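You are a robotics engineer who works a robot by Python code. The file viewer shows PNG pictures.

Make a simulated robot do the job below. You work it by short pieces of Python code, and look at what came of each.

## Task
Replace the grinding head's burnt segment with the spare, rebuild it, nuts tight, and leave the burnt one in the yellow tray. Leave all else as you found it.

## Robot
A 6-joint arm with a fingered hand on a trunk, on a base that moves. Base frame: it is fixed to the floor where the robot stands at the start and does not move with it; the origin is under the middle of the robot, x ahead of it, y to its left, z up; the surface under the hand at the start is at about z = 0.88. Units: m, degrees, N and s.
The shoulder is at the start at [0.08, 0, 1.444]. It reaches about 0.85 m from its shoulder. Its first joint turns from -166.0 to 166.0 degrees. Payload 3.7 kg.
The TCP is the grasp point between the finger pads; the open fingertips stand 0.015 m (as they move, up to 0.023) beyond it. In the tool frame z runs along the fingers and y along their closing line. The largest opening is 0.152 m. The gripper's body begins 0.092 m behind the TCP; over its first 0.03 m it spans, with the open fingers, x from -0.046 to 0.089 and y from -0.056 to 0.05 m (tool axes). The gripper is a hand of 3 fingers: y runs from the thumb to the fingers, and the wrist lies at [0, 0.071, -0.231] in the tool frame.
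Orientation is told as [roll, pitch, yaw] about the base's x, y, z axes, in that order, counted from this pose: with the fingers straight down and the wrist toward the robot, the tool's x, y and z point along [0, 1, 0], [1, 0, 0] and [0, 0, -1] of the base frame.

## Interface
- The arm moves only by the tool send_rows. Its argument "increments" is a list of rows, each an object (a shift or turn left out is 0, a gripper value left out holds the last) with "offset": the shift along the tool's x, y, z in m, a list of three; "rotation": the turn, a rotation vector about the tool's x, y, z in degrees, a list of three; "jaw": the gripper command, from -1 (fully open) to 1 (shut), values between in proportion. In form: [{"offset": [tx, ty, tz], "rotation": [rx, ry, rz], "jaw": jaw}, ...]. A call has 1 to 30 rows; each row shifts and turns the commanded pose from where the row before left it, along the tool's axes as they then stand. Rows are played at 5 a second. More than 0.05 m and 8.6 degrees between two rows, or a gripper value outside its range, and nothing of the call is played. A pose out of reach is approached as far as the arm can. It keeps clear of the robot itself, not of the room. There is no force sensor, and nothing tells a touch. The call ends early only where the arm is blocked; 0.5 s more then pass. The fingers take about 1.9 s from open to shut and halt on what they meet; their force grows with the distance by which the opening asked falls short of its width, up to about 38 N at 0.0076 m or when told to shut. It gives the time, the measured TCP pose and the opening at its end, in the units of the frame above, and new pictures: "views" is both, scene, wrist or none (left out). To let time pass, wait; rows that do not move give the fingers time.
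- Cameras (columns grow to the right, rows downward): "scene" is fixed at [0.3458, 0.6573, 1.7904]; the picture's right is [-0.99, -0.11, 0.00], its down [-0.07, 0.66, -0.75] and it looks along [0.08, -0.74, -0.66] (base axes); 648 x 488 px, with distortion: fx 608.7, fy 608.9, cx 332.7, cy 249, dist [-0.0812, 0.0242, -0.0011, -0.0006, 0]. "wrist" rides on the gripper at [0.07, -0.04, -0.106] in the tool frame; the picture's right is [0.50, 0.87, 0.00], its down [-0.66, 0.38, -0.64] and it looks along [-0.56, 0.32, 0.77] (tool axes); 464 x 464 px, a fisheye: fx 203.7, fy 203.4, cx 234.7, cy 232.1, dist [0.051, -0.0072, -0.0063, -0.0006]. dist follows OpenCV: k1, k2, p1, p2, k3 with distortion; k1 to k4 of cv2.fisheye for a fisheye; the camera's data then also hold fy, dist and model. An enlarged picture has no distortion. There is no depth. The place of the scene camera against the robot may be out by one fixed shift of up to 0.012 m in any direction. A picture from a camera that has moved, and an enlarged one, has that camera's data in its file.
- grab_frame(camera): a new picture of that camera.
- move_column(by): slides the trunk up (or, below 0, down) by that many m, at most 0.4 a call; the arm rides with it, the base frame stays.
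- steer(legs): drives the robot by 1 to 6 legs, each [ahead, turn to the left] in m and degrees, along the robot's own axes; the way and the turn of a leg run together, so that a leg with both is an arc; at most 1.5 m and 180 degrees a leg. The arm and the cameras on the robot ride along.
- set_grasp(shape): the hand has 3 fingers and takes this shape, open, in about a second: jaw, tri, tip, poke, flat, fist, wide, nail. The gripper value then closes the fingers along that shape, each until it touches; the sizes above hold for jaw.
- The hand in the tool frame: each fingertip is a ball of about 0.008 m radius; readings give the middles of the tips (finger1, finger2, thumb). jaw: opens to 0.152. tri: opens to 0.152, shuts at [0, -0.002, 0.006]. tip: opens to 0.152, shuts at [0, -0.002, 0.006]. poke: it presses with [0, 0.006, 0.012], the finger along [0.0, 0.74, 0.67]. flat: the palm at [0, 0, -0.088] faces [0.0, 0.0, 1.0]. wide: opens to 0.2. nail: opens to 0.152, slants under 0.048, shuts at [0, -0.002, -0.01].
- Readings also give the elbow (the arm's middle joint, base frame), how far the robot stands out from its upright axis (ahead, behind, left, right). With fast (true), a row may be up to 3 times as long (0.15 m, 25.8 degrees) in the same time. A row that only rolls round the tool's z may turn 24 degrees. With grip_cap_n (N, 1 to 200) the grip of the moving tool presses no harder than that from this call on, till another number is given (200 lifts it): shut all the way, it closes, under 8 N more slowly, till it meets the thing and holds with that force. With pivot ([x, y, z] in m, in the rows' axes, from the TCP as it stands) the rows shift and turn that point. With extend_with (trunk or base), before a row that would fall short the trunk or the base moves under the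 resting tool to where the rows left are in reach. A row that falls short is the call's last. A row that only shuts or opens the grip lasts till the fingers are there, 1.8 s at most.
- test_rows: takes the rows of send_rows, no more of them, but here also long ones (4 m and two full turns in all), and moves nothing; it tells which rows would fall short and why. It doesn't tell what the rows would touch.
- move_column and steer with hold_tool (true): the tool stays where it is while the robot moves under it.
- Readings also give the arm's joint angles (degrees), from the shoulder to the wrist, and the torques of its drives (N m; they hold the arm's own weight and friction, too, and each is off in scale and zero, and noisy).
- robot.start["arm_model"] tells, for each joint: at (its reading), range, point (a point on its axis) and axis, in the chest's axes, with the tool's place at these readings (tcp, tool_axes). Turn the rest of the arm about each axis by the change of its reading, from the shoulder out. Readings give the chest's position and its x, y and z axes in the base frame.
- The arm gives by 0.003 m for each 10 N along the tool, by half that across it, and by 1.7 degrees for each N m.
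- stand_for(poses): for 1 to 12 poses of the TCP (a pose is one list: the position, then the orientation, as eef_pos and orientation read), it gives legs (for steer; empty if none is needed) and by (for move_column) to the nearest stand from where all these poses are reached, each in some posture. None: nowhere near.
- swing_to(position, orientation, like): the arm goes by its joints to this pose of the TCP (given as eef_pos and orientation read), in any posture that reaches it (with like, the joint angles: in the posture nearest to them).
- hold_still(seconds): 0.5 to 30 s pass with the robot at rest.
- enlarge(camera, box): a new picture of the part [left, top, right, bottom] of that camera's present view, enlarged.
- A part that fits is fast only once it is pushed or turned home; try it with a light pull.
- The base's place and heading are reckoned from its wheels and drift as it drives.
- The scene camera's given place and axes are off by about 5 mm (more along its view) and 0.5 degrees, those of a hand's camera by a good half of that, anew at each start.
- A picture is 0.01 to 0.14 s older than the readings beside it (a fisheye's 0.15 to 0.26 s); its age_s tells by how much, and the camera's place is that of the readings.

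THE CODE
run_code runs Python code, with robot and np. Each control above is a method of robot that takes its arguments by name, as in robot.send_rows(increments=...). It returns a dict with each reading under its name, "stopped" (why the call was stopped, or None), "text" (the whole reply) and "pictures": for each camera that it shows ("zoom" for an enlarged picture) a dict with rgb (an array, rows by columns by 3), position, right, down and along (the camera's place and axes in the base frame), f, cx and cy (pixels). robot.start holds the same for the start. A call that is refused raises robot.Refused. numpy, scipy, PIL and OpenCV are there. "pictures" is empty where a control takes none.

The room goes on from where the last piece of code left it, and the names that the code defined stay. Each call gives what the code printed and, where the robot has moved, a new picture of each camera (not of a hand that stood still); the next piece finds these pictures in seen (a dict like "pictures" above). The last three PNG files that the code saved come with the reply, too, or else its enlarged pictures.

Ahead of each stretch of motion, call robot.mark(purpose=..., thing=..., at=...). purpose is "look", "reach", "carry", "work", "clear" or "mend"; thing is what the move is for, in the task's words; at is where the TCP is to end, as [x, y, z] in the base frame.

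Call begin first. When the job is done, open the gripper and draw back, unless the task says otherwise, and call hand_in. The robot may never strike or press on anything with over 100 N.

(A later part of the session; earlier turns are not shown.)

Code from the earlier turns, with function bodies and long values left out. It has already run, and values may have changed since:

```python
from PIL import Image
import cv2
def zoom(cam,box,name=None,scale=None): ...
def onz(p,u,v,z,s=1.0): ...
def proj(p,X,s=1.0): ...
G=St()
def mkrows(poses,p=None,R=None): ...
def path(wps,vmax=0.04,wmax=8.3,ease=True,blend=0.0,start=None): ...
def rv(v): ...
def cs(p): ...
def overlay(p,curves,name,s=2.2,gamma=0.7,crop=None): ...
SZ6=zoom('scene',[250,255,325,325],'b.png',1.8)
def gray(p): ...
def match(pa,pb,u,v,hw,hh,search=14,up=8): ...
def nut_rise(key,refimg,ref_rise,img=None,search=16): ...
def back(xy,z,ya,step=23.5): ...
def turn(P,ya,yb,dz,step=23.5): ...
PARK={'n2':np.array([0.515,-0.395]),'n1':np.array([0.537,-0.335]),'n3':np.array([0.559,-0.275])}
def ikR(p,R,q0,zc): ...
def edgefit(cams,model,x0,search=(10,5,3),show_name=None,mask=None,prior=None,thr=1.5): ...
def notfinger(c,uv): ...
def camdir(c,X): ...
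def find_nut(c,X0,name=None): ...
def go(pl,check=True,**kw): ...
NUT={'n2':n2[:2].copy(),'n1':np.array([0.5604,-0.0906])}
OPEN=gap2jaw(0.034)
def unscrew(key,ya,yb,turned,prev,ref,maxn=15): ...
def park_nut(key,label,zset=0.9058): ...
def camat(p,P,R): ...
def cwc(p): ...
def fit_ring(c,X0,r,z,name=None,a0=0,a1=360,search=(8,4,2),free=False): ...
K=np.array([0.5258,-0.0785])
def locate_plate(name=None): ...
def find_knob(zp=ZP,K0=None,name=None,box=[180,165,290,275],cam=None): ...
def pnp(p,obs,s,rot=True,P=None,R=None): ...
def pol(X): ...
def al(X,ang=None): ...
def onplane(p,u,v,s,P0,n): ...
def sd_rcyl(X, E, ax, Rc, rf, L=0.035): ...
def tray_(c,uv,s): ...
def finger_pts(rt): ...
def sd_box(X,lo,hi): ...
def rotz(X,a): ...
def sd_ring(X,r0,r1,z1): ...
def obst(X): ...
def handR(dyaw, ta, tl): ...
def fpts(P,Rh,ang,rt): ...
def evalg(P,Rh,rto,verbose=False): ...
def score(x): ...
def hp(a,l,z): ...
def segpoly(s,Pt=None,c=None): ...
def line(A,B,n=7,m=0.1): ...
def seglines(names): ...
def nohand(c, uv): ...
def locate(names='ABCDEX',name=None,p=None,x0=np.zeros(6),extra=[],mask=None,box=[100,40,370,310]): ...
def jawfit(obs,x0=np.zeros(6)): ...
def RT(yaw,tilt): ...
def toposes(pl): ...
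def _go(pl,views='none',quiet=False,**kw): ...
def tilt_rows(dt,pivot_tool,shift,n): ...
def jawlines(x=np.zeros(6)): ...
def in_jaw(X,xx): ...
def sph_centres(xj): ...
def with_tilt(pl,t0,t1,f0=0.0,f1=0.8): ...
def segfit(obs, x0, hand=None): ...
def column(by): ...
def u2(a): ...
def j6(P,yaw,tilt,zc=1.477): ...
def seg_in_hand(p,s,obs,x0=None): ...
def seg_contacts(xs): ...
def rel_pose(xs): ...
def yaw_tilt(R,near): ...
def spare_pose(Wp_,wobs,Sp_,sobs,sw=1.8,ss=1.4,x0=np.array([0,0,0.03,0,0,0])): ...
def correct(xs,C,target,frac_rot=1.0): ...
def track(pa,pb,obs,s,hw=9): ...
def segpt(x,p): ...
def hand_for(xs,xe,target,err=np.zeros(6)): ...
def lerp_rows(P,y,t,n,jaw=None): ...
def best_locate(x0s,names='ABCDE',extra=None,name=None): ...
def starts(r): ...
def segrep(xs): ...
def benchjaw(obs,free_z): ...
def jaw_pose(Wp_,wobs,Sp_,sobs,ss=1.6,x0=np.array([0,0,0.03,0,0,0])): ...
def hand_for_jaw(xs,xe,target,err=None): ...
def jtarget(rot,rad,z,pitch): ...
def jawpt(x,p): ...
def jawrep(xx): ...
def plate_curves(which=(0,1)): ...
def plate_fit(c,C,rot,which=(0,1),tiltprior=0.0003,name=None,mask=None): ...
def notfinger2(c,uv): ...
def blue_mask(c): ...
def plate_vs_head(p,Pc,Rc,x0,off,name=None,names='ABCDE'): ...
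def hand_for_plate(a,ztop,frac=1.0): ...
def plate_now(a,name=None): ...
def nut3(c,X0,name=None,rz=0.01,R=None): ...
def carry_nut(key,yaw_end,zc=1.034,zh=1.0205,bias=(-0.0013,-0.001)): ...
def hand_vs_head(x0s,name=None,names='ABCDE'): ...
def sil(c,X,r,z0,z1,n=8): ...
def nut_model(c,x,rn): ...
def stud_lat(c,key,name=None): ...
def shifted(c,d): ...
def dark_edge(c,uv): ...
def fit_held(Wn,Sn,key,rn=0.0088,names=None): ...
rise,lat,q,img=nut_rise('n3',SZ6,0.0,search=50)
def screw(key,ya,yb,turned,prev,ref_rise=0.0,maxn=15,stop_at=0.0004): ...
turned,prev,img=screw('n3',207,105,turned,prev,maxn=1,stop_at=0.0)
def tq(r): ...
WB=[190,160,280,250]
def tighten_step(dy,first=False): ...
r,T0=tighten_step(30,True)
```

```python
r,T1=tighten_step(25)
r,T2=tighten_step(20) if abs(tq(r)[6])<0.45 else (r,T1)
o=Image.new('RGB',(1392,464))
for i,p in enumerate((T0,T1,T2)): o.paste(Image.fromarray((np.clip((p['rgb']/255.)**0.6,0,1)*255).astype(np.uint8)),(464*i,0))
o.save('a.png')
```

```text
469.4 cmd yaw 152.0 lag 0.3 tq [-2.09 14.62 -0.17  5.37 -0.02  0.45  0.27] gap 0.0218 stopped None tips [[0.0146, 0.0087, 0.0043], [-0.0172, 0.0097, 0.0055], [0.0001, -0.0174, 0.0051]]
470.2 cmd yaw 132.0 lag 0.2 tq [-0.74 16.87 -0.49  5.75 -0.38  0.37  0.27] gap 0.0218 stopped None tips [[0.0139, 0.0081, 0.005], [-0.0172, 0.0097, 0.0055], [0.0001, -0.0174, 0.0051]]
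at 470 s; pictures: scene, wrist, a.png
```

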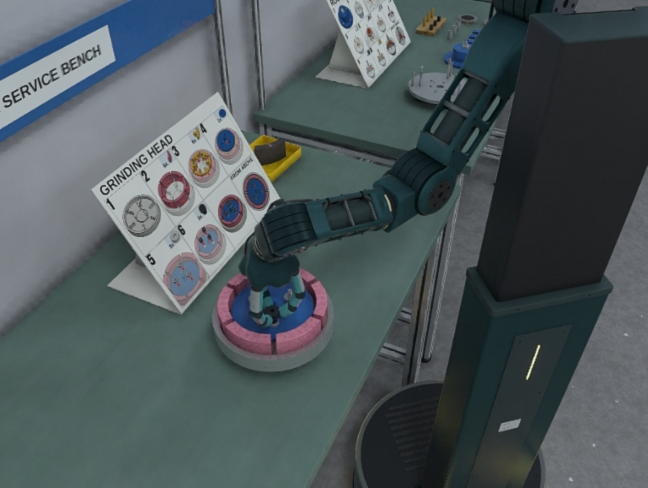

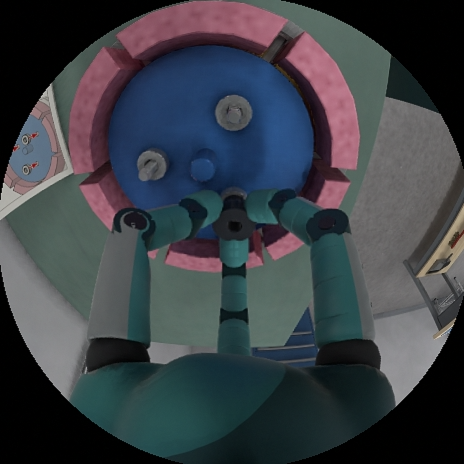

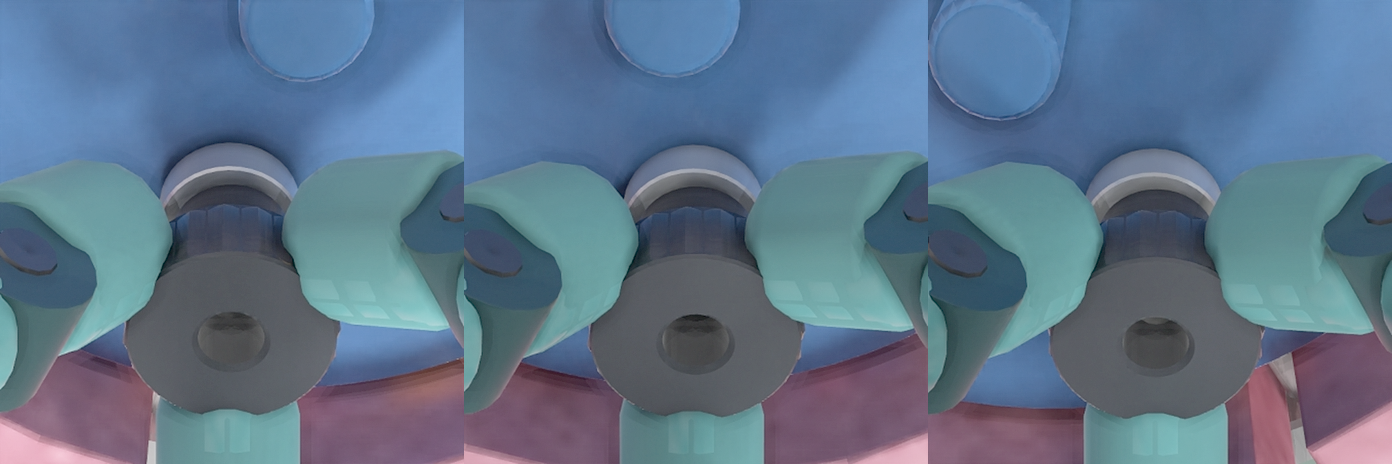

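```python
r,T3=tighten_step(13)
r,T4=tighten_step(13)
def strip(ps,name='a.png',box=(130,130,340,300),k=2.2):
    w,h=int((box[2]-box[0])*k),int((box[3]-box[1])*k); o=Image.new('RGB',(w*min(3,len(ps)),h*((len(ps)+2)//3)))
    for i,p in enumerate(ps): o.paste(Image.fromarray((np.clip((p['rgb']/255.)**0.6*1.5,0,1)*255).astype(np.uint8)).crop(box).resize((w,h),Image.LANCZOS),(w*(i%3),h*(i//3)))
    o.save(name)
strip([T0,T1,T2,T3,T4])
```

```text
470.9 cmd yaw 119.0 lag 0.2 tq [-1.12 16.62 -0.13  5.66 -0.52  0.46  0.37] gap 0.0217 stopped None tips [[0.0139, 0.0081, 0.005], [-0.0172, 0.0102, 0.0059], [0.0001, -0.0174, 0.0051]]
471.6 cmd yaw 106.0 lag 0.3 tq [-0.22 17.57  0.26  5.5  -0.44  0.6   0.54] gap 0.0215 stopped None tips [[0.0139, 0.0081, 0.005], [-0.0172, 0.0102, 0.0059], [0.0001, -0.0174, 0.0051]]
at 472 s; pictures: scene, wrist, a.png
```

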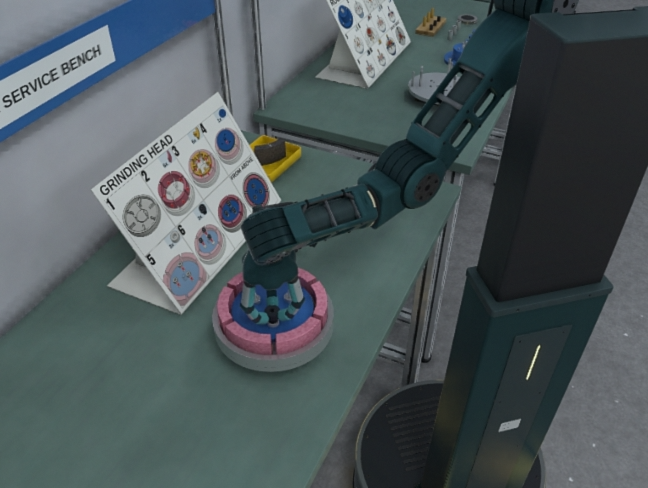

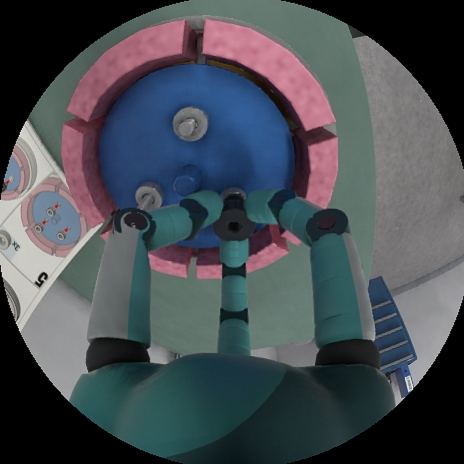

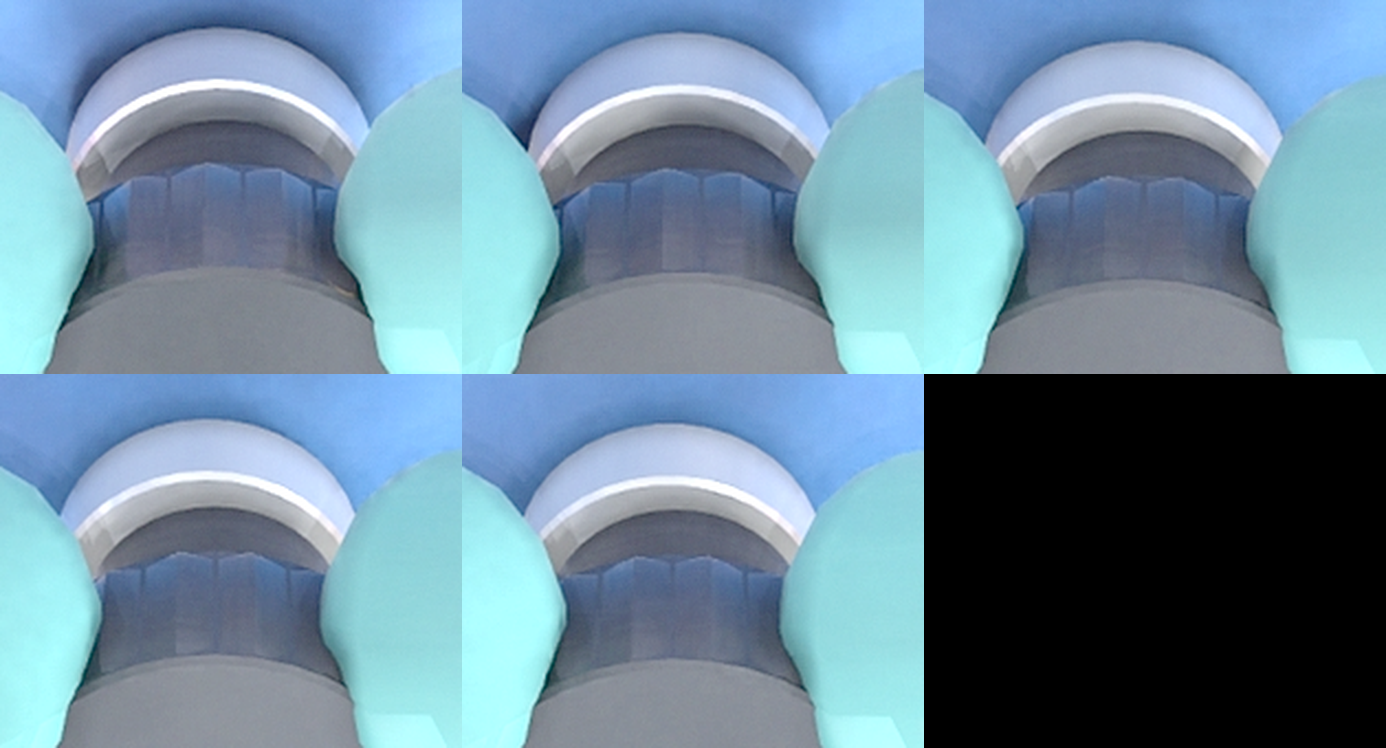

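```python
r=go(back(NUT['n3'],1.0016,200),quiet=True)
rise,lat,q,img=nut_rise('n3',SZ6,0.0,search=50); print('rise',rise,lat,q)
Sref=zoom('scene',[205,255,340,375])
r,U0=tighten_step(6,True)
Us=[U0]
for k in range(3):
    r,U=tighten_step(8); Us.append(U)
strip(Us)
```

```text
rise 0.0 0.0 0.946
475.8 cmd yaw 194.0 lag 0.1 tq [-0.59 14.24  0.04  5.71 -0.02  1.1   0.23] gap 0.025 stopped None tips [[0.0146, 0.0091, 0.0048], [-0.0154, 0.0091, 0.005], [0.0008, -0.0173, 0.0042]]
476.4 cmd yaw 186.0 lag 0.3 tq [-1.93 14.02  0.13  6.32  0.04  1.14  0.48] gap 0.0249 stopped None tips [[0.0146, 0.0091, 0.0048], [-0.0154, 0.0091, 0.005], [0.0008, -0.0173, 0.0042]]
476.9 cmd yaw 178.0 lag 0.6 tq [-1.48 14.55 -0.27  5.49 -0.03  0.89  0.59] gap 0.0249 stopped None tips [[0.0146, 0.0091, 0.0048], [-0.0154, 0.0091, 0.005], [0.0008, -0.0173, 0.0042]]
477.5 cmd yaw 170.0 lag 0.7 tq [-1.06 14.86  0.05  5.12 -0.33  0.93  0.54] gap 0.025 stopped None tips [[0.0146, 0.0091, 0.0048], [-0.0154, 0.0091, 0.005], [0.0008, -0.0173, 0.0042]]
at 477 s; pictures: scene, wrist, a.png
```

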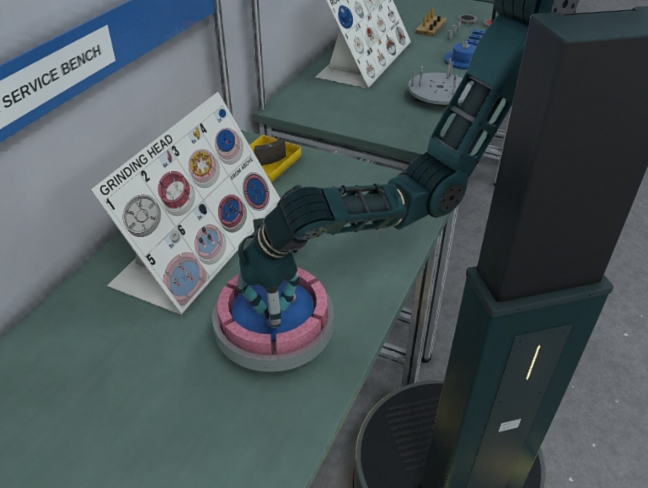

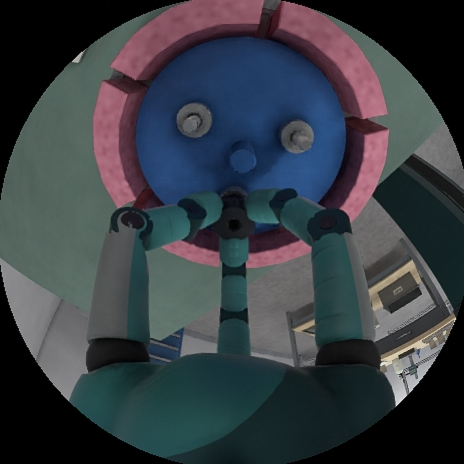

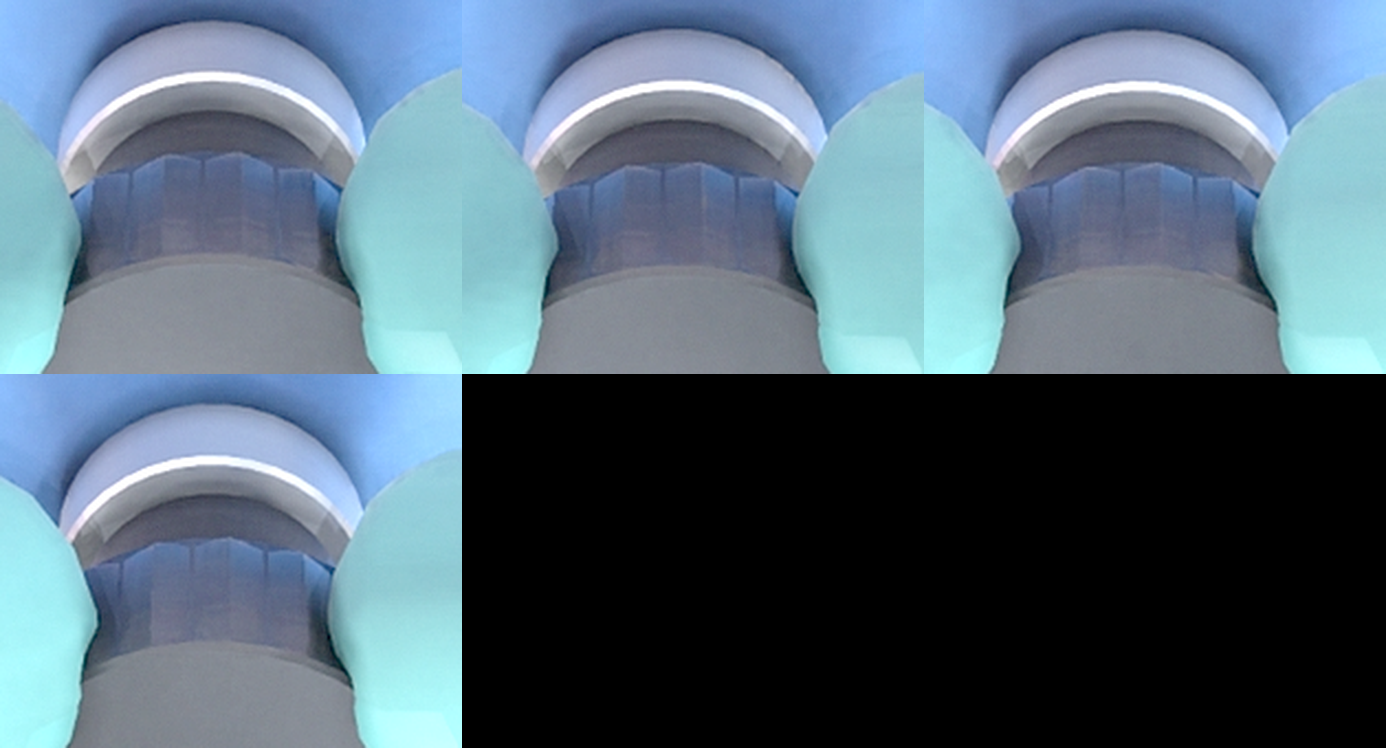

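```python
Snow=zoom('scene',[205,255,340,375])
o=Image.new('RGB',(1296,488)); o.paste(Image.fromarray(Sref['rgb']),(0,0)); o.paste(Image.fromarray(Snow['rgb']),(648,0)); o.save('a.png')
d=np.abs(Sref['rgb'].astype(float)-Snow['rgb']).sum(2); Image.fromarray(np.clip(d*3,0,255).astype(np.uint8)).save('b.png')
c=cs(Sref)
for ang in (102.7,42.7,162.7,342.7):
    X=np.r_[K[:2]+0.099*np.array([np.cos(np.radians(ang)),np.sin(np.radians(ang))]),0.9857]; u,v=proj(c,X)[0]; print(ang,match(Sref,Snow,u,v,16,16,search=8,up=4))
```

```text
102.7 (array([0., 0.]), 0.998)
42.7 (array([0., 0.]), 0.997)
162.7 (array([0., 0.]), 0.998)
342.7 (array([0., 0.]), 0.995)
at 477 s; pictures: a.png, b.png
```

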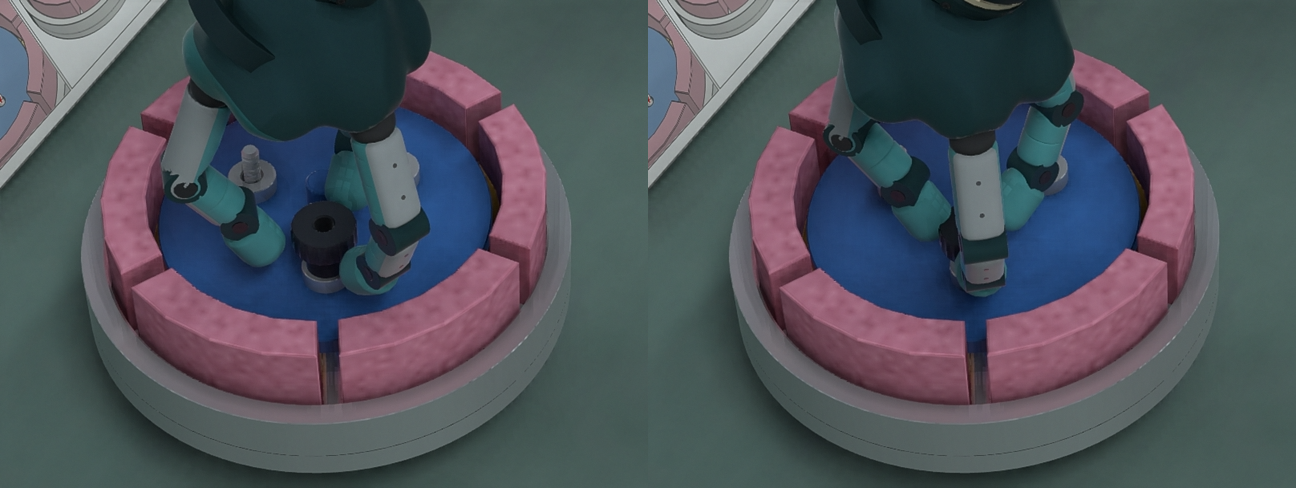

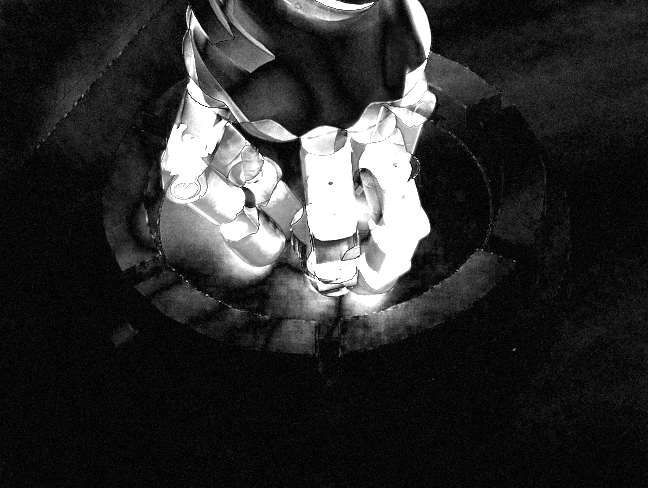

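```python
Us=[Us[-1]]
for k in range(2):
    r,U=tighten_step(8); Us.append(U)
strip(Us)
```

```text
478.2 cmd yaw 162.0 lag 0.4 tq [-0.66 15.19  0.39  5.96 -0.46  0.8   0.58] gap 0.0248 stopped None tips [[0.0151, 0.0081, 0.0052], [-0.0159, 0.0098, 0.0054], [0.0008, -0.0173, 0.0042]]
478.9 cmd yaw 154.0 lag 0.7 tq [-1.38 15.5  -0.66  5.43 -0.25  0.76  0.75] gap 0.0248 stopped None tips [[0.0151, 0.0081, 0.0052], [-0.0172, 0.0104, 0.0049], [0.0008, -0.0173, 0.0042]]
at 479 s; pictures: scene, wrist, a.png
```

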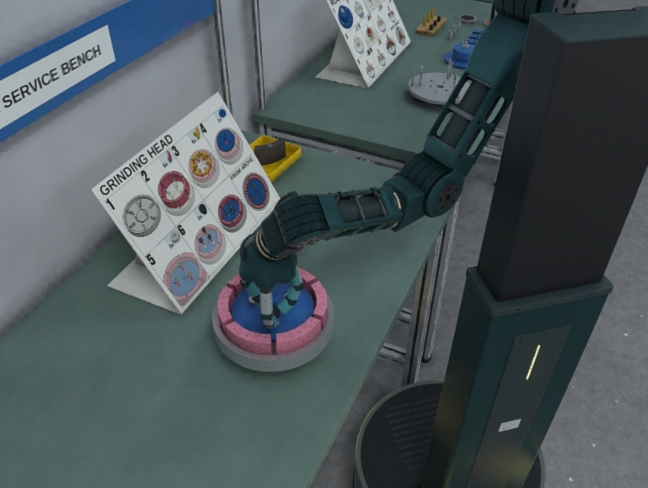

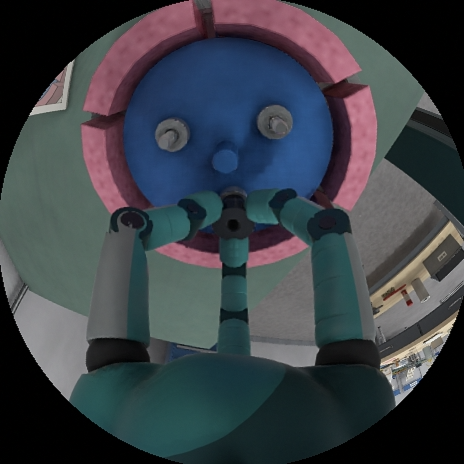

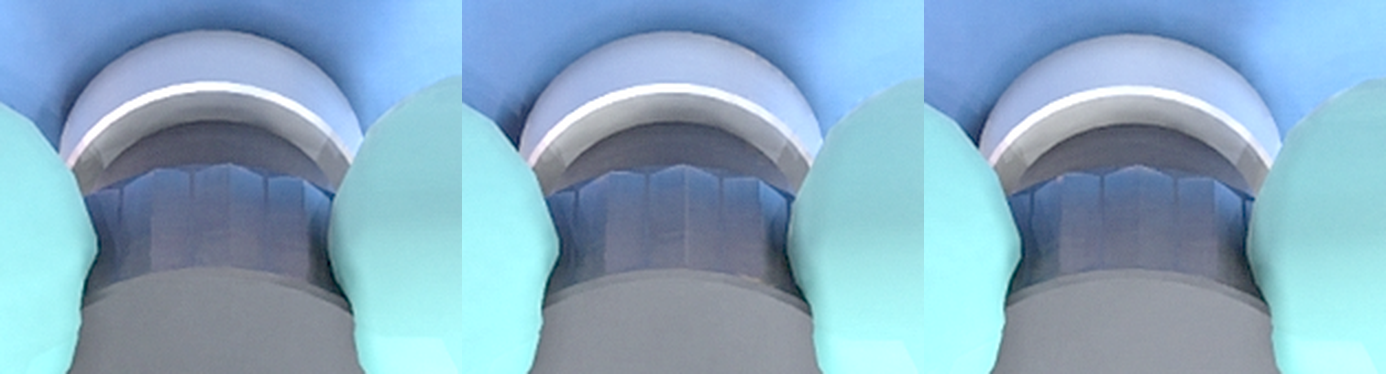

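```python
def head_moved():
    S=zoom('scene',[205,255,340,375]); c=cs(Sref); out=[]
    for ang in (102.7,42.7,162.7):
        X=np.r_[K[:2]+0.099*np.array([np.cos(np.radians(ang)),np.sin(np.radians(ang))]),0.9857]; u,v=proj(c,X)[0]; out.append(match(Sref,S,u,v,16,16,search=8,up=4)[0])
    return float(np.abs(out).max())
Us=[Us[-1]]
for k in range(2):
    r,U=tighten_step(8); Us.append(U); m=head_moved(); print('head',m)
    if m>0.6: break
strip(Us)
```

```text
479.6 cmd yaw 146.0 lag 1.0 tq [-0.62 15.91  0.02  5.52 -0.3   0.65  0.78] gap 0.0245 stopped None tips [[0.0143, 0.008, 0.0047], [-0.0172, 0.0104, 0.0049], [0.0008, -0.0173, 0.0042]]
head 0.0
480.3 cmd yaw 138.0 lag 0.9 tq [-0.41 16.59  0.11  5.67 -0.54  0.8   0.97] gap 0.0245 stopped None tips [[0.0143, 0.008, 0.0047], [-0.0172, 0.0104, 0.0049], [0.0008, -0.0173, 0.0042]]
head 0.0
at 480 s; pictures: scene, wrist, a.png
```

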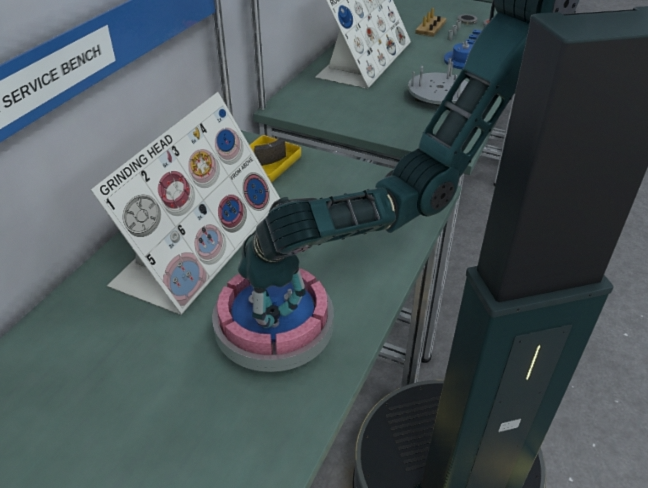

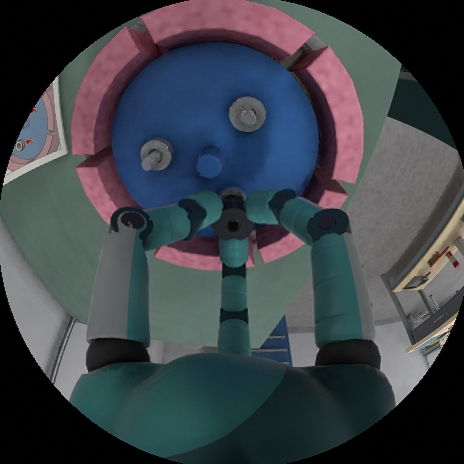

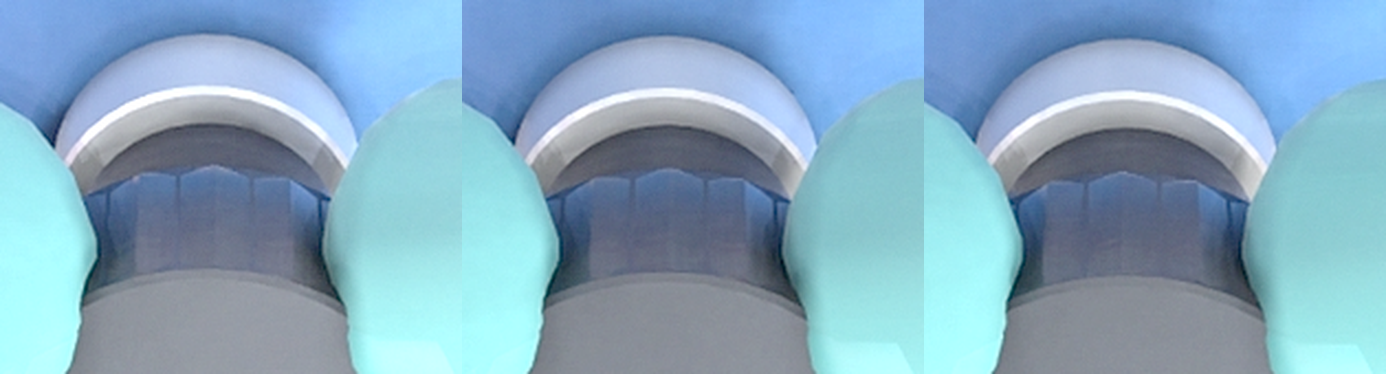

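```python
def fetch(key,dxy=(-0.001,-0.002)):
    p0=G.p.copy(); y0=G.yaw
    robot.mark(purpose='clear',thing='thumb nut',at=[float(p0[0]),float(p0[1]),1.027])
    PN=np.r_[PARK[key][:2]+np.array(dxy),0.930]; d=(PN-p0)[:2]; d=np.r_[d/np.linalg.norm(d),0]
    up=[(p0,y0,OPEN),(np.r_[p0[:2],1.008],y0+(140-y0)*0.05,OPEN),(np.r_[p0[:2],1.023],y0+(140-y0)*0.15,OPEN)]
    L=np.linalg.norm((PN-p0)[:2]); out=np.linalg.norm(PN[:2]-K[:2])-0.111-0.035
    pl=path([(np.r_[(p0+d*0.025)[:2],1.030],y0+(140-y0)*0.35,OPEN),(np.r_[(PN-d*out)[:2],1.020],140,OPEN),(PN-d*0.008+[0,0,0.028],140,OPEN),(PN,140,OPEN)],start=up[-1],blend=0.8,vmax=0.038)
    t=robot.test_rows(increments=mkrows(toposes(up+pl)))['text']
    if 'every row is in reach' not in t: raise RuntimeError(t)
    go(up[:1],quiet=True)
    robot.mark(purpose='reach',thing='thumb nut',at=[float(v) for v in PN])
    r=go(up[1:]+pl); return r
def see_nut(z0,box=[180,145,290,255],name=None):
    Wn=zoom('wrist',box); c=cwc(Wn)
    g=Wn['rgb'].astype(float); m=((g.sum(2)<np.median(g.sum(2))*0.85)&(g[...,1]<g[...,0]*1.12)).astype(np.uint8); m=cv2.morphologyEx(m,cv2.MORPH_OPEN,np.ones((9,9),np.uint8))
    u0,v0=proj(c,np.r_[G.p[:2],z0])[0]; res=[]
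    for du in (-14,0,14):
        for dv in (-28,-14,0,14,28):
            res.append(nut3(c,onz(c,u0+du,v0+dv,z0,1)))
    f=max(res,key=lambda f:f[2]); f=nut3(c,f[0],name); print('nut top',f[0].round(4),'rel',((f[0]-G.p)*1000).round(1),f[1:]); return f[0]
ON=['n3']
r=fetch('n1')
print('n3 rise',nut_rise('n3',SZ6,0.0,search=30)[:3])
XN=see_nut(0.9075,name='a.png')
```

```text
t 484.7 pos [0.5354, -0.3358, 0.9267] ori [0.1, 0.0, 140.2] gap 0.0336 stopped None
  tips [[0.0217, 0.0126, 0.0065], [-0.0218, 0.0128, 0.0058], [-0.0006, -0.0249, 0.0055]] q [-72.8, 9.1, 0.0, 91.2, -28.6, -71.9, -133.2] tq [-0.42, 8.11, -0.23, 5.48, -0.59, 0.32, 0.05] chest [0.1001, -0.2478, 1.4768]
  err mm [-0.6  1.2 -3.3]
n3 rise (np.float64(-9.207318013995365e-05), np.float64(-0.02086781518490823), 0.959)
nut top [ 0.5386 -0.336   0.9079] rel [  2.6   1.  -22.1] (0.2584199898934552, 91, 105)
at 485 s; pictures: scene, wrist, a.png
```

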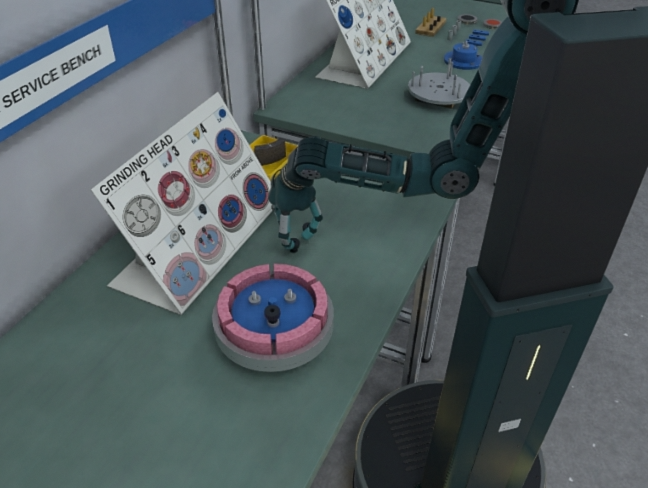

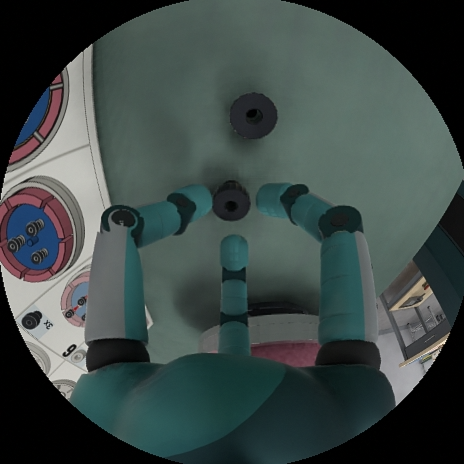

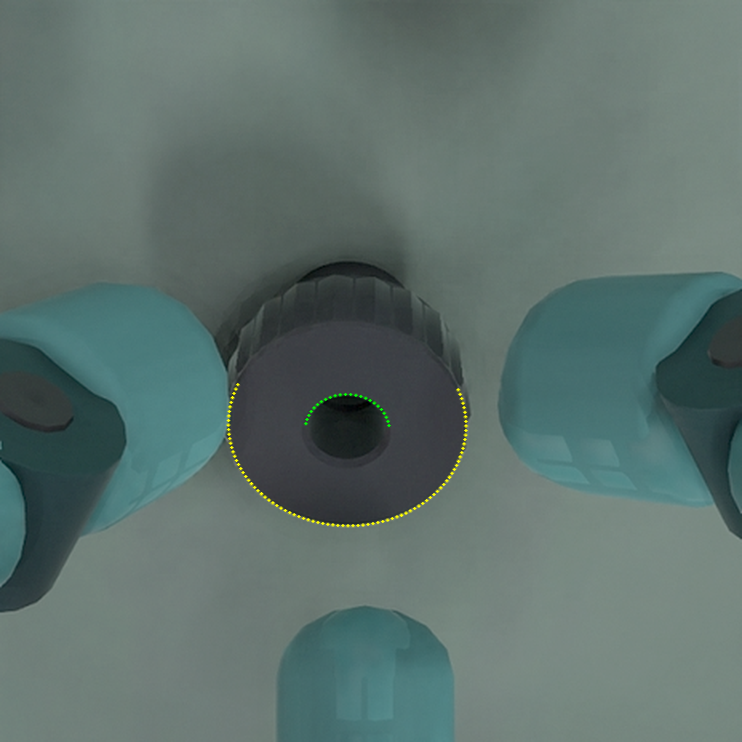

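```python
def down_to_nut(XN,z=0.9062):
    PG=np.r_[XN[:2]+[0.0002,0.0004],z]
    robot.mark(purpose='reach',thing='thumb nut',at=[float(v) for v in PG]); p0=G.p.copy()
    r=go([(np.r_[(p0+(PG-p0)*min(1,f*2.5))[:2],p0[2]+(PG[2]-p0[2])*f],140,OPEN) for f in (0.2,0.5,0.78,0.94,1.0)])
    return see_nut(G.p[2]+0.003,[180,170,290,280],'a.png')
XN=down_to_nut(XN)
```

```text
t 485.8 pos [0.5389, -0.3357, 0.9048] ori [0.2, 0.0, 140.2] gap 0.0336 stopped None
  tips [[0.0217, 0.0126, 0.0065], [-0.0218, 0.0128, 0.0058], [-0.0006, -0.0249, 0.0055]] q [-72.8, 9.5, 0.0, 85.5, -29.5, -67.3, -130.5] tq [-0.47, 9.35, -0.6, 5.06, -0.57, 0.37, 0.16] chest [0.1001, -0.2477, 1.4768]
  err mm [ 0.0918 -0.1182 -1.4   ]
nut top [ 0.5381 -0.3351  0.9064] rel [-0.7  0.4  0.2] (0.58644964116686, 66, 91)
at 486 s; pictures: scene, wrist, a.png
```

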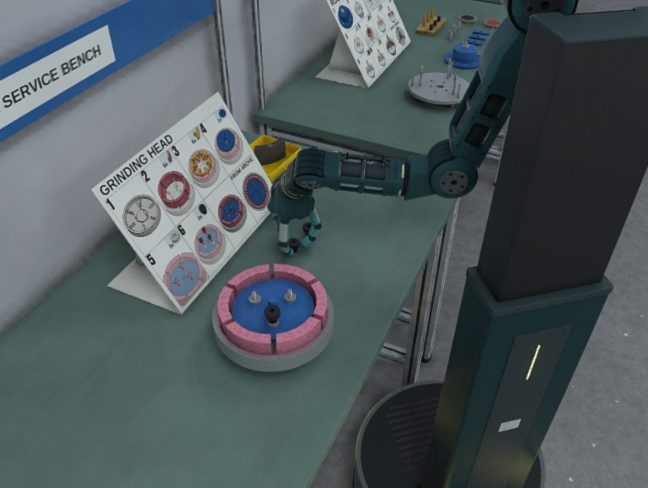

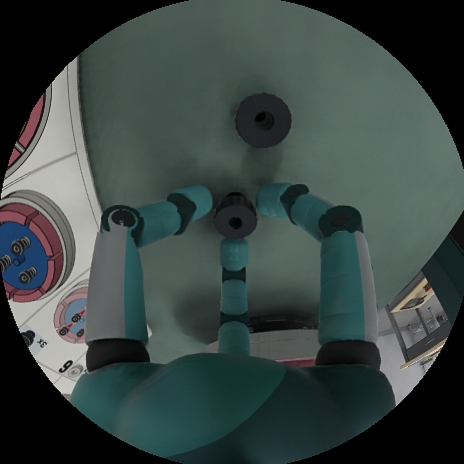

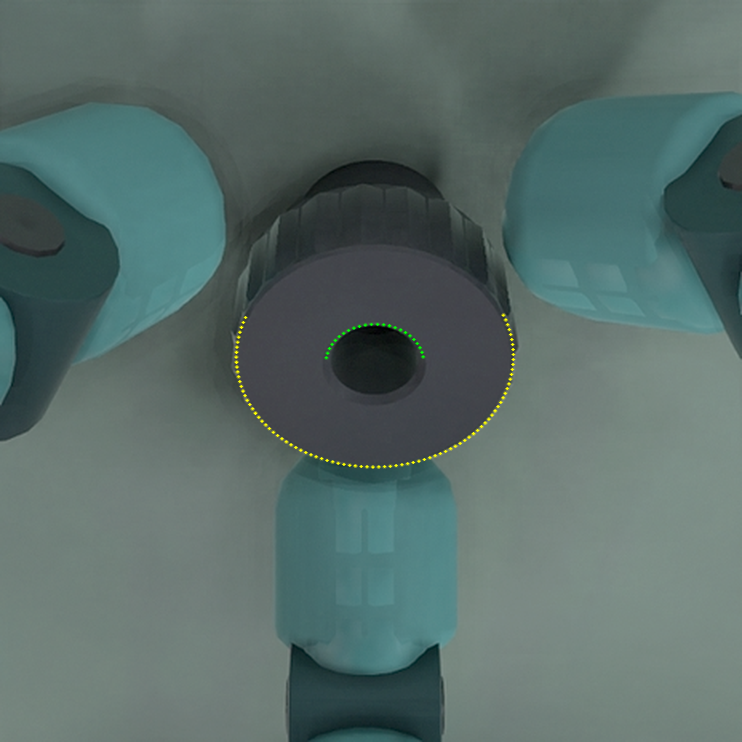

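```python
PG=G.p+[-0.0005,0.0,-0.002]
r=go([(PG,140,OPEN),(PG,140,OPEN),(PG,140,1.0)],grip_cap_n=20)
XN=see_nut(G.p[2]+0.003,[180,170,290,280],'c.png')
if r['finger_gap']>0.021 and 0.0<XN[2]-G.p[2]<0.005:
    robot.mark(purpose='carry',thing='thumb nut',at=[float(NUT['n1'][0]),float(NUT['n1'][1]),1.003])
    r=go(carry_nut('n1',198,bias=(0.0008,0.0013),zh=1.0205))
    xj=hand_vs_head(starts(r))
    Wn=zoom('wrist',[190,160,280,250]); Sn=zoom('scene',[228,265,283,310])
    xn,B=fit_held(Wn,Sn,'n1',names=['a.png','b.png'])
```

```text
t 487.5 pos [0.5374, -0.3365, 0.9016] ori [0.2, 0.0, 140.2] gap 0.0232 stopped None
  tips [[0.0164, 0.0092, 0.0044], [-0.0159, 0.009, 0.006], [-0.0005, -0.019, 0.0064]] q [-72.9, 9.4, 0.0, 85.2, -29.6, -66.9, -130.2] tq [-0.28, 9.06, 0.01, 4.47, -0.45, 0.35, -0.02] chest [0.1005, -0.2474, 1.4762]
  err mm [-0.9082 -0.9182 -2.6   ]
nut top [ 0.5392 -0.3358  0.9089] rel [ 0.9 -0.2  4.7] (0.34149102827356637, 57, 75)
t 490.6 pos [0.5643, -0.0894, 1.0199] ori [-0.2, 0.0, -162.0] gap 0.0232 stopped None
  tips [[0.0164, 0.0092, 0.0044], [-0.0159, 0.0084, 0.0059], [-0.0005, -0.019, 0.0064]] q [-97.6, 23.6, 0.0, 89.9, -7.7, -74.2, -168.6] tq [0.46, 11.74, 0.01, 5.27, -0.04, 0.66, 0.11] chest [0.1003, -0.2474, 1.4762]
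  err mm [ 2.1 -0.5 -0.6]
true-cmd mm [ 0.22 -0.57 -0.05] deg [0.26 0.02 0.05] fit 0.23 198 200 TCP [ 0.5624 -0.0895  1.0204]
top [ 0.564  -0.0892  1.0265] tilt [-0.7  0.7] (0.5260929403710388, 135, 220)  top-stud mm [2.55 1.03]  bottom-stud mm [2.22 0.7 ] gap 8.0 top-TCP [1.5 0.3 6.1]
at 491 s; pictures: scene, wrist, c.png, a.png, b.png
```

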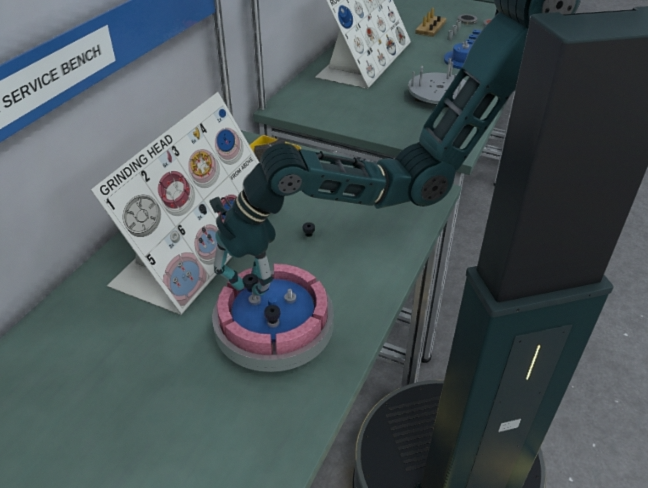

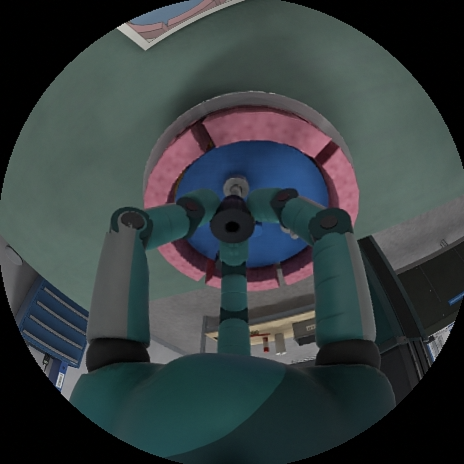

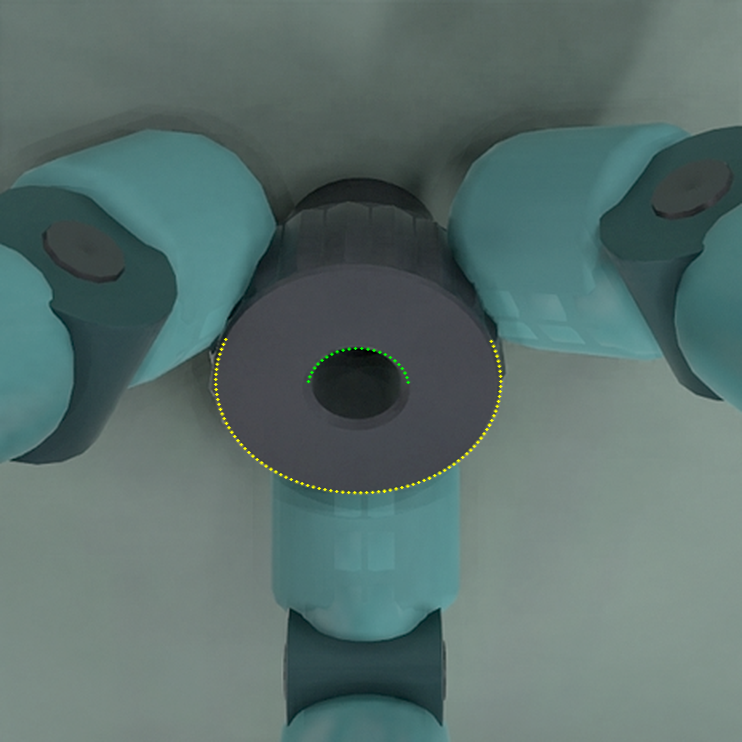

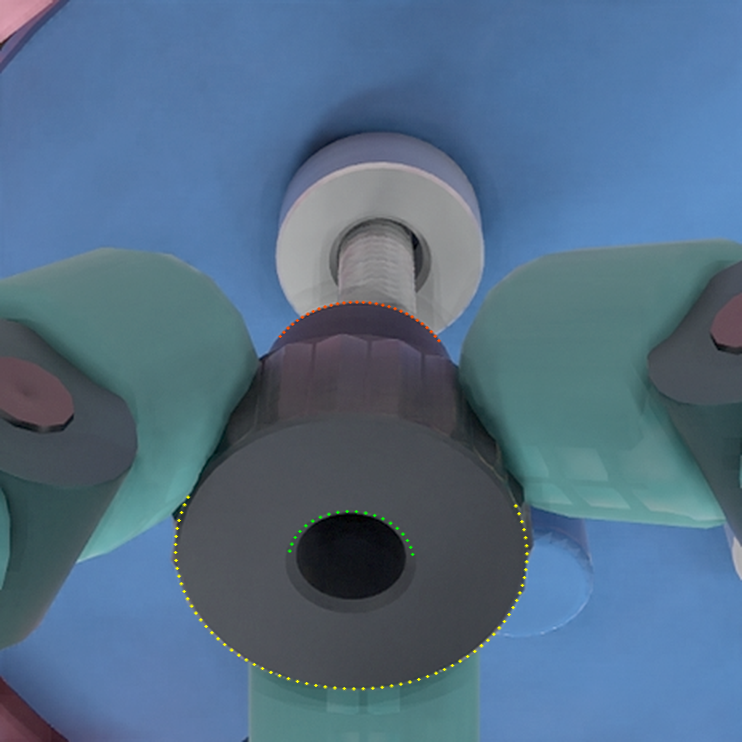

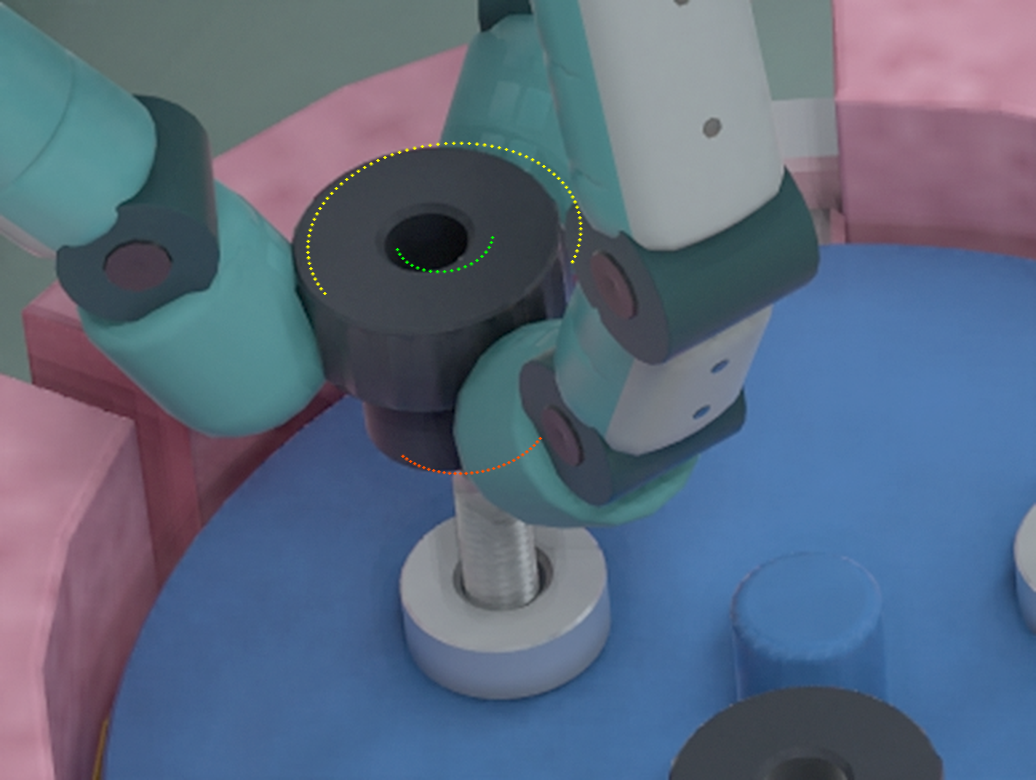

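```python
def lat_dir(c,X):
    d=np.array(X[:2])-c['position'][:2]; d/=np.linalg.norm(d); return np.array([-d[1],d[0]])
def fit_held2(Wn,Sn,key,names=None):
    c1=camat(Wn,G.p+xj[:3],rv(xj[3:])@G.R); c2=cs(Sn); S=NUT[key]
    X0=nut3(c1,G.p+xj[:3]+[0,0,0.004])[0]; X0=nut3(c1,X0)[0]
    out=[]
    for ci,c in enumerate((c1,c2)):
        s=lat_dir(c,S); d=np.array([s[1],-s[0]])
        fs=max([edgefit(c,lambda x,ci:sil(c,S+s*x[0],0.0039,0.9775,0.9835,14),[t],search=(5,3),thr=0.5) for t in (-0.001,0,0.001)],key=lambda f:f[2])
        res=[]
        for a in ([0] if ci==0 else np.arange(-0.003,0.0031,0.0015)):
            for z in ([0] if ci==0 else np.arange(-0.004,0.0041,0.002)):
                res.append(edgefit(c,lambda x,ci:nut_model(c,np.r_[X0[:2]+s*x[0],X0[2]+x[1],0,0],0.0088)[:2],[a,z],search=(8,4,3),thr=0.8))
        f=max(res,key=lambda f:f[2]); T=np.r_[X0[:2]+s*f[0][0],X0[2]+f[0][1]]
        if names: overlay(c,nut_model(c,np.r_[T,0,0],0.0088)+sil(c,S+s*fs[0][0],0.0039,0.9775,0.9835),names[ci],1.6)
        lat=(T[:2]-S)@s-fs[0][0]; out.append((s,lat,T,d)); print(' cam',ci,'stud lat',round(fs[0][0]*1000,2),fs[2:],'nut-stud lat',round(lat*1000,2),f[2:],'T',T.round(4))
    off=np.linalg.solve(np.array([o[0] for o in out]),np.array([o[1] for o in out]))
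    zs=[]
    for (s,lat,T,d),c in zip(out,(c1,c2)):
        ray_=T-c['position']; k=((S+off-c['position'][:2])@d)/(ray_[:2]@d); zs.append((c['position']+k*ray_)[2])
    print('top-stud mm',(off*1000).round(2),'top z by each',np.round(zs,4),'wrist alone',((X0[:2]-S)*1000).round(2),X0[2].round(4))
    return off,zs,X0
off,zs,X0=fit_held2(Wn,Sn,'n1',['a.png','b.png'])
```

```text
cam 0 stud lat -0.27 (27, 28) nut-stud lat -2.05 (68, 89) T [ 0.5633 -0.0888  1.0257]
 cam 1 stud lat 0.72 (26, 27) nut-stud lat 3.72 (59, 87) T [ 0.5654 -0.0881  1.0268]
top-stud mm [ 4.22 -1.04] top z by each [1.0299 1.0239] wrist alone [1.9  1.45] 1.0258
at 491 s; pictures: a.png, b.png
```

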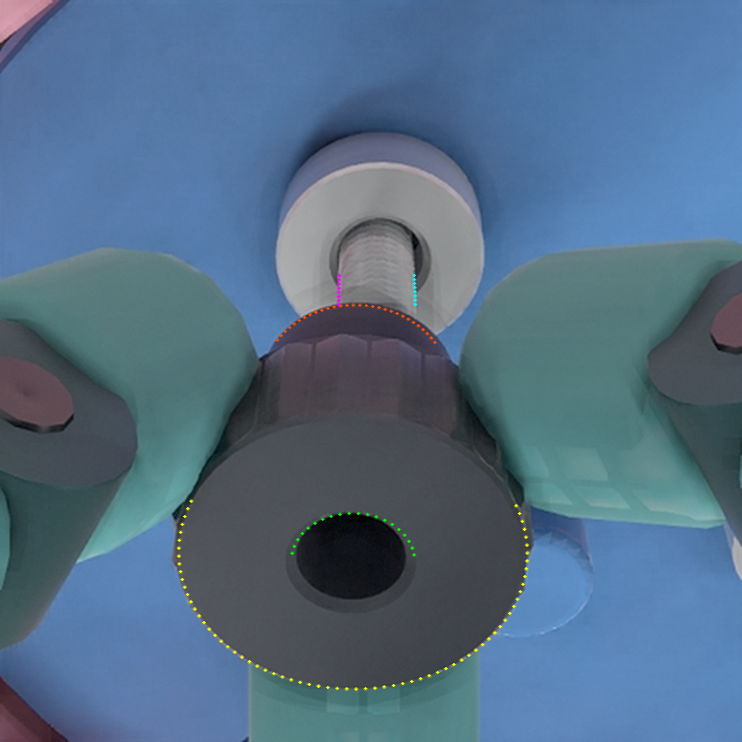

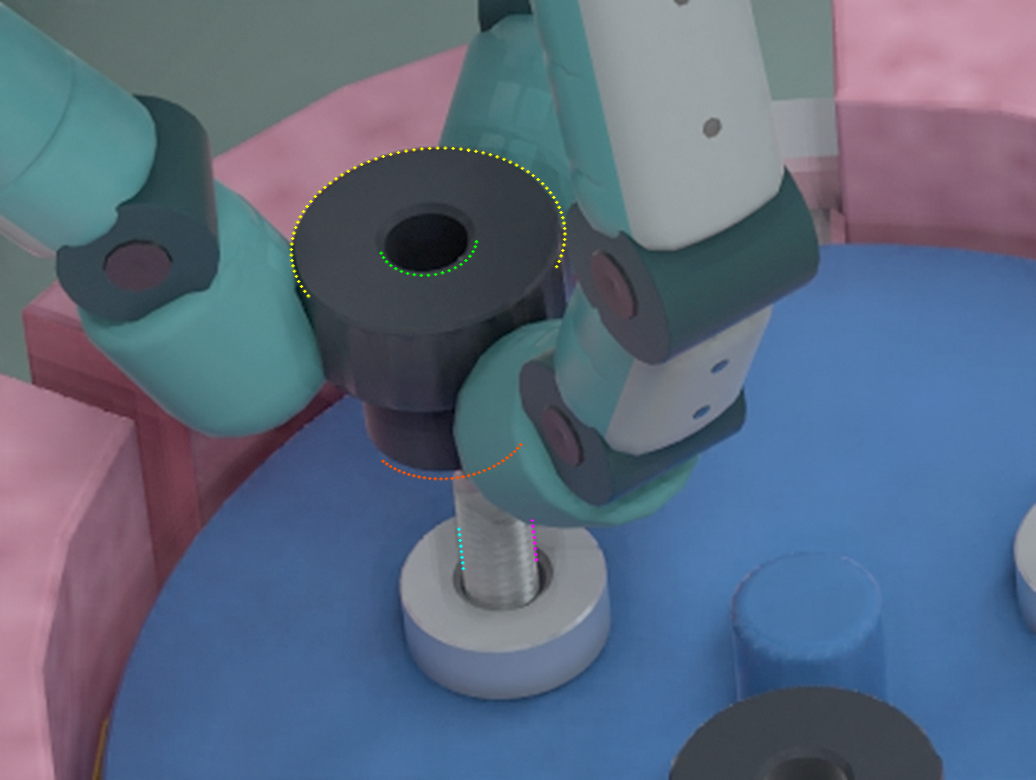

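```python
P=G.p+[-0.0028,-0.0002,-0.0048]
r=go([(G.p+(P-G.p)*f,G.yaw,None) for f in (0.45,0.85,1.0)])
xj=hand_vs_head([xj]+starts(r)[:2])
Wn=zoom('wrist',[190,160,280,250]); Sn=zoom('scene',[228,265,283,310])
xn,B=fit_held(Wn,Sn,'n1'); off,zs,X0=fit_held2(Wn,Sn,'n1',['a.png','b.png'])
```

```text
t 491.7 pos [0.5591, -0.0885, 1.0137] ori [-0.3, 0.1, -162.1] gap 0.0233 stopped None
  tips [[0.0164, 0.0092, 0.0044], [-0.0159, 0.0084, 0.0059], [-0.0005, -0.019, 0.0064]] q [-98.0, 22.6, 0.0, 90.4, -8.0, -73.7, -168.0] tq [-0.22, 12.04, -0.03, 4.96, -0.15, 0.68, 0.06] chest [0.1004, -0.2474, 1.4762]
  err mm [-0.3  0.6 -2. ]
true-cmd mm [-0.98  1.14 -1.37] deg [ 0.38 -0.06  0.02] fit 0.23 200 202 TCP [ 0.5584 -0.088   1.0143]
top [ 0.5608 -0.0883  1.0213] tilt [0.3 2.2] (0.4243708302158396, 173, 228)  top-stud mm [-0.55  1.86]  bottom-stud mm [-1.54  1.97] gap 2.8 top-TCP [ 2.4 -0.4  6.9]
 cam 0 stud lat -0.33 (26, 28) nut-stud lat -0.5 (65, 89) T [ 0.5592 -0.087   1.0195]
 cam 1 stud lat 0.78 (24, 26) nut-stud lat -1.1 (58, 88) T [ 0.56   -0.0867  1.0228]
top-stud mm [-1.93  2.52] top z by each [1.0203 1.022 ] wrist alone [-2.15  3.24] 1.0196
at 492 s; pictures: scene, wrist, a.png, b.png
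```

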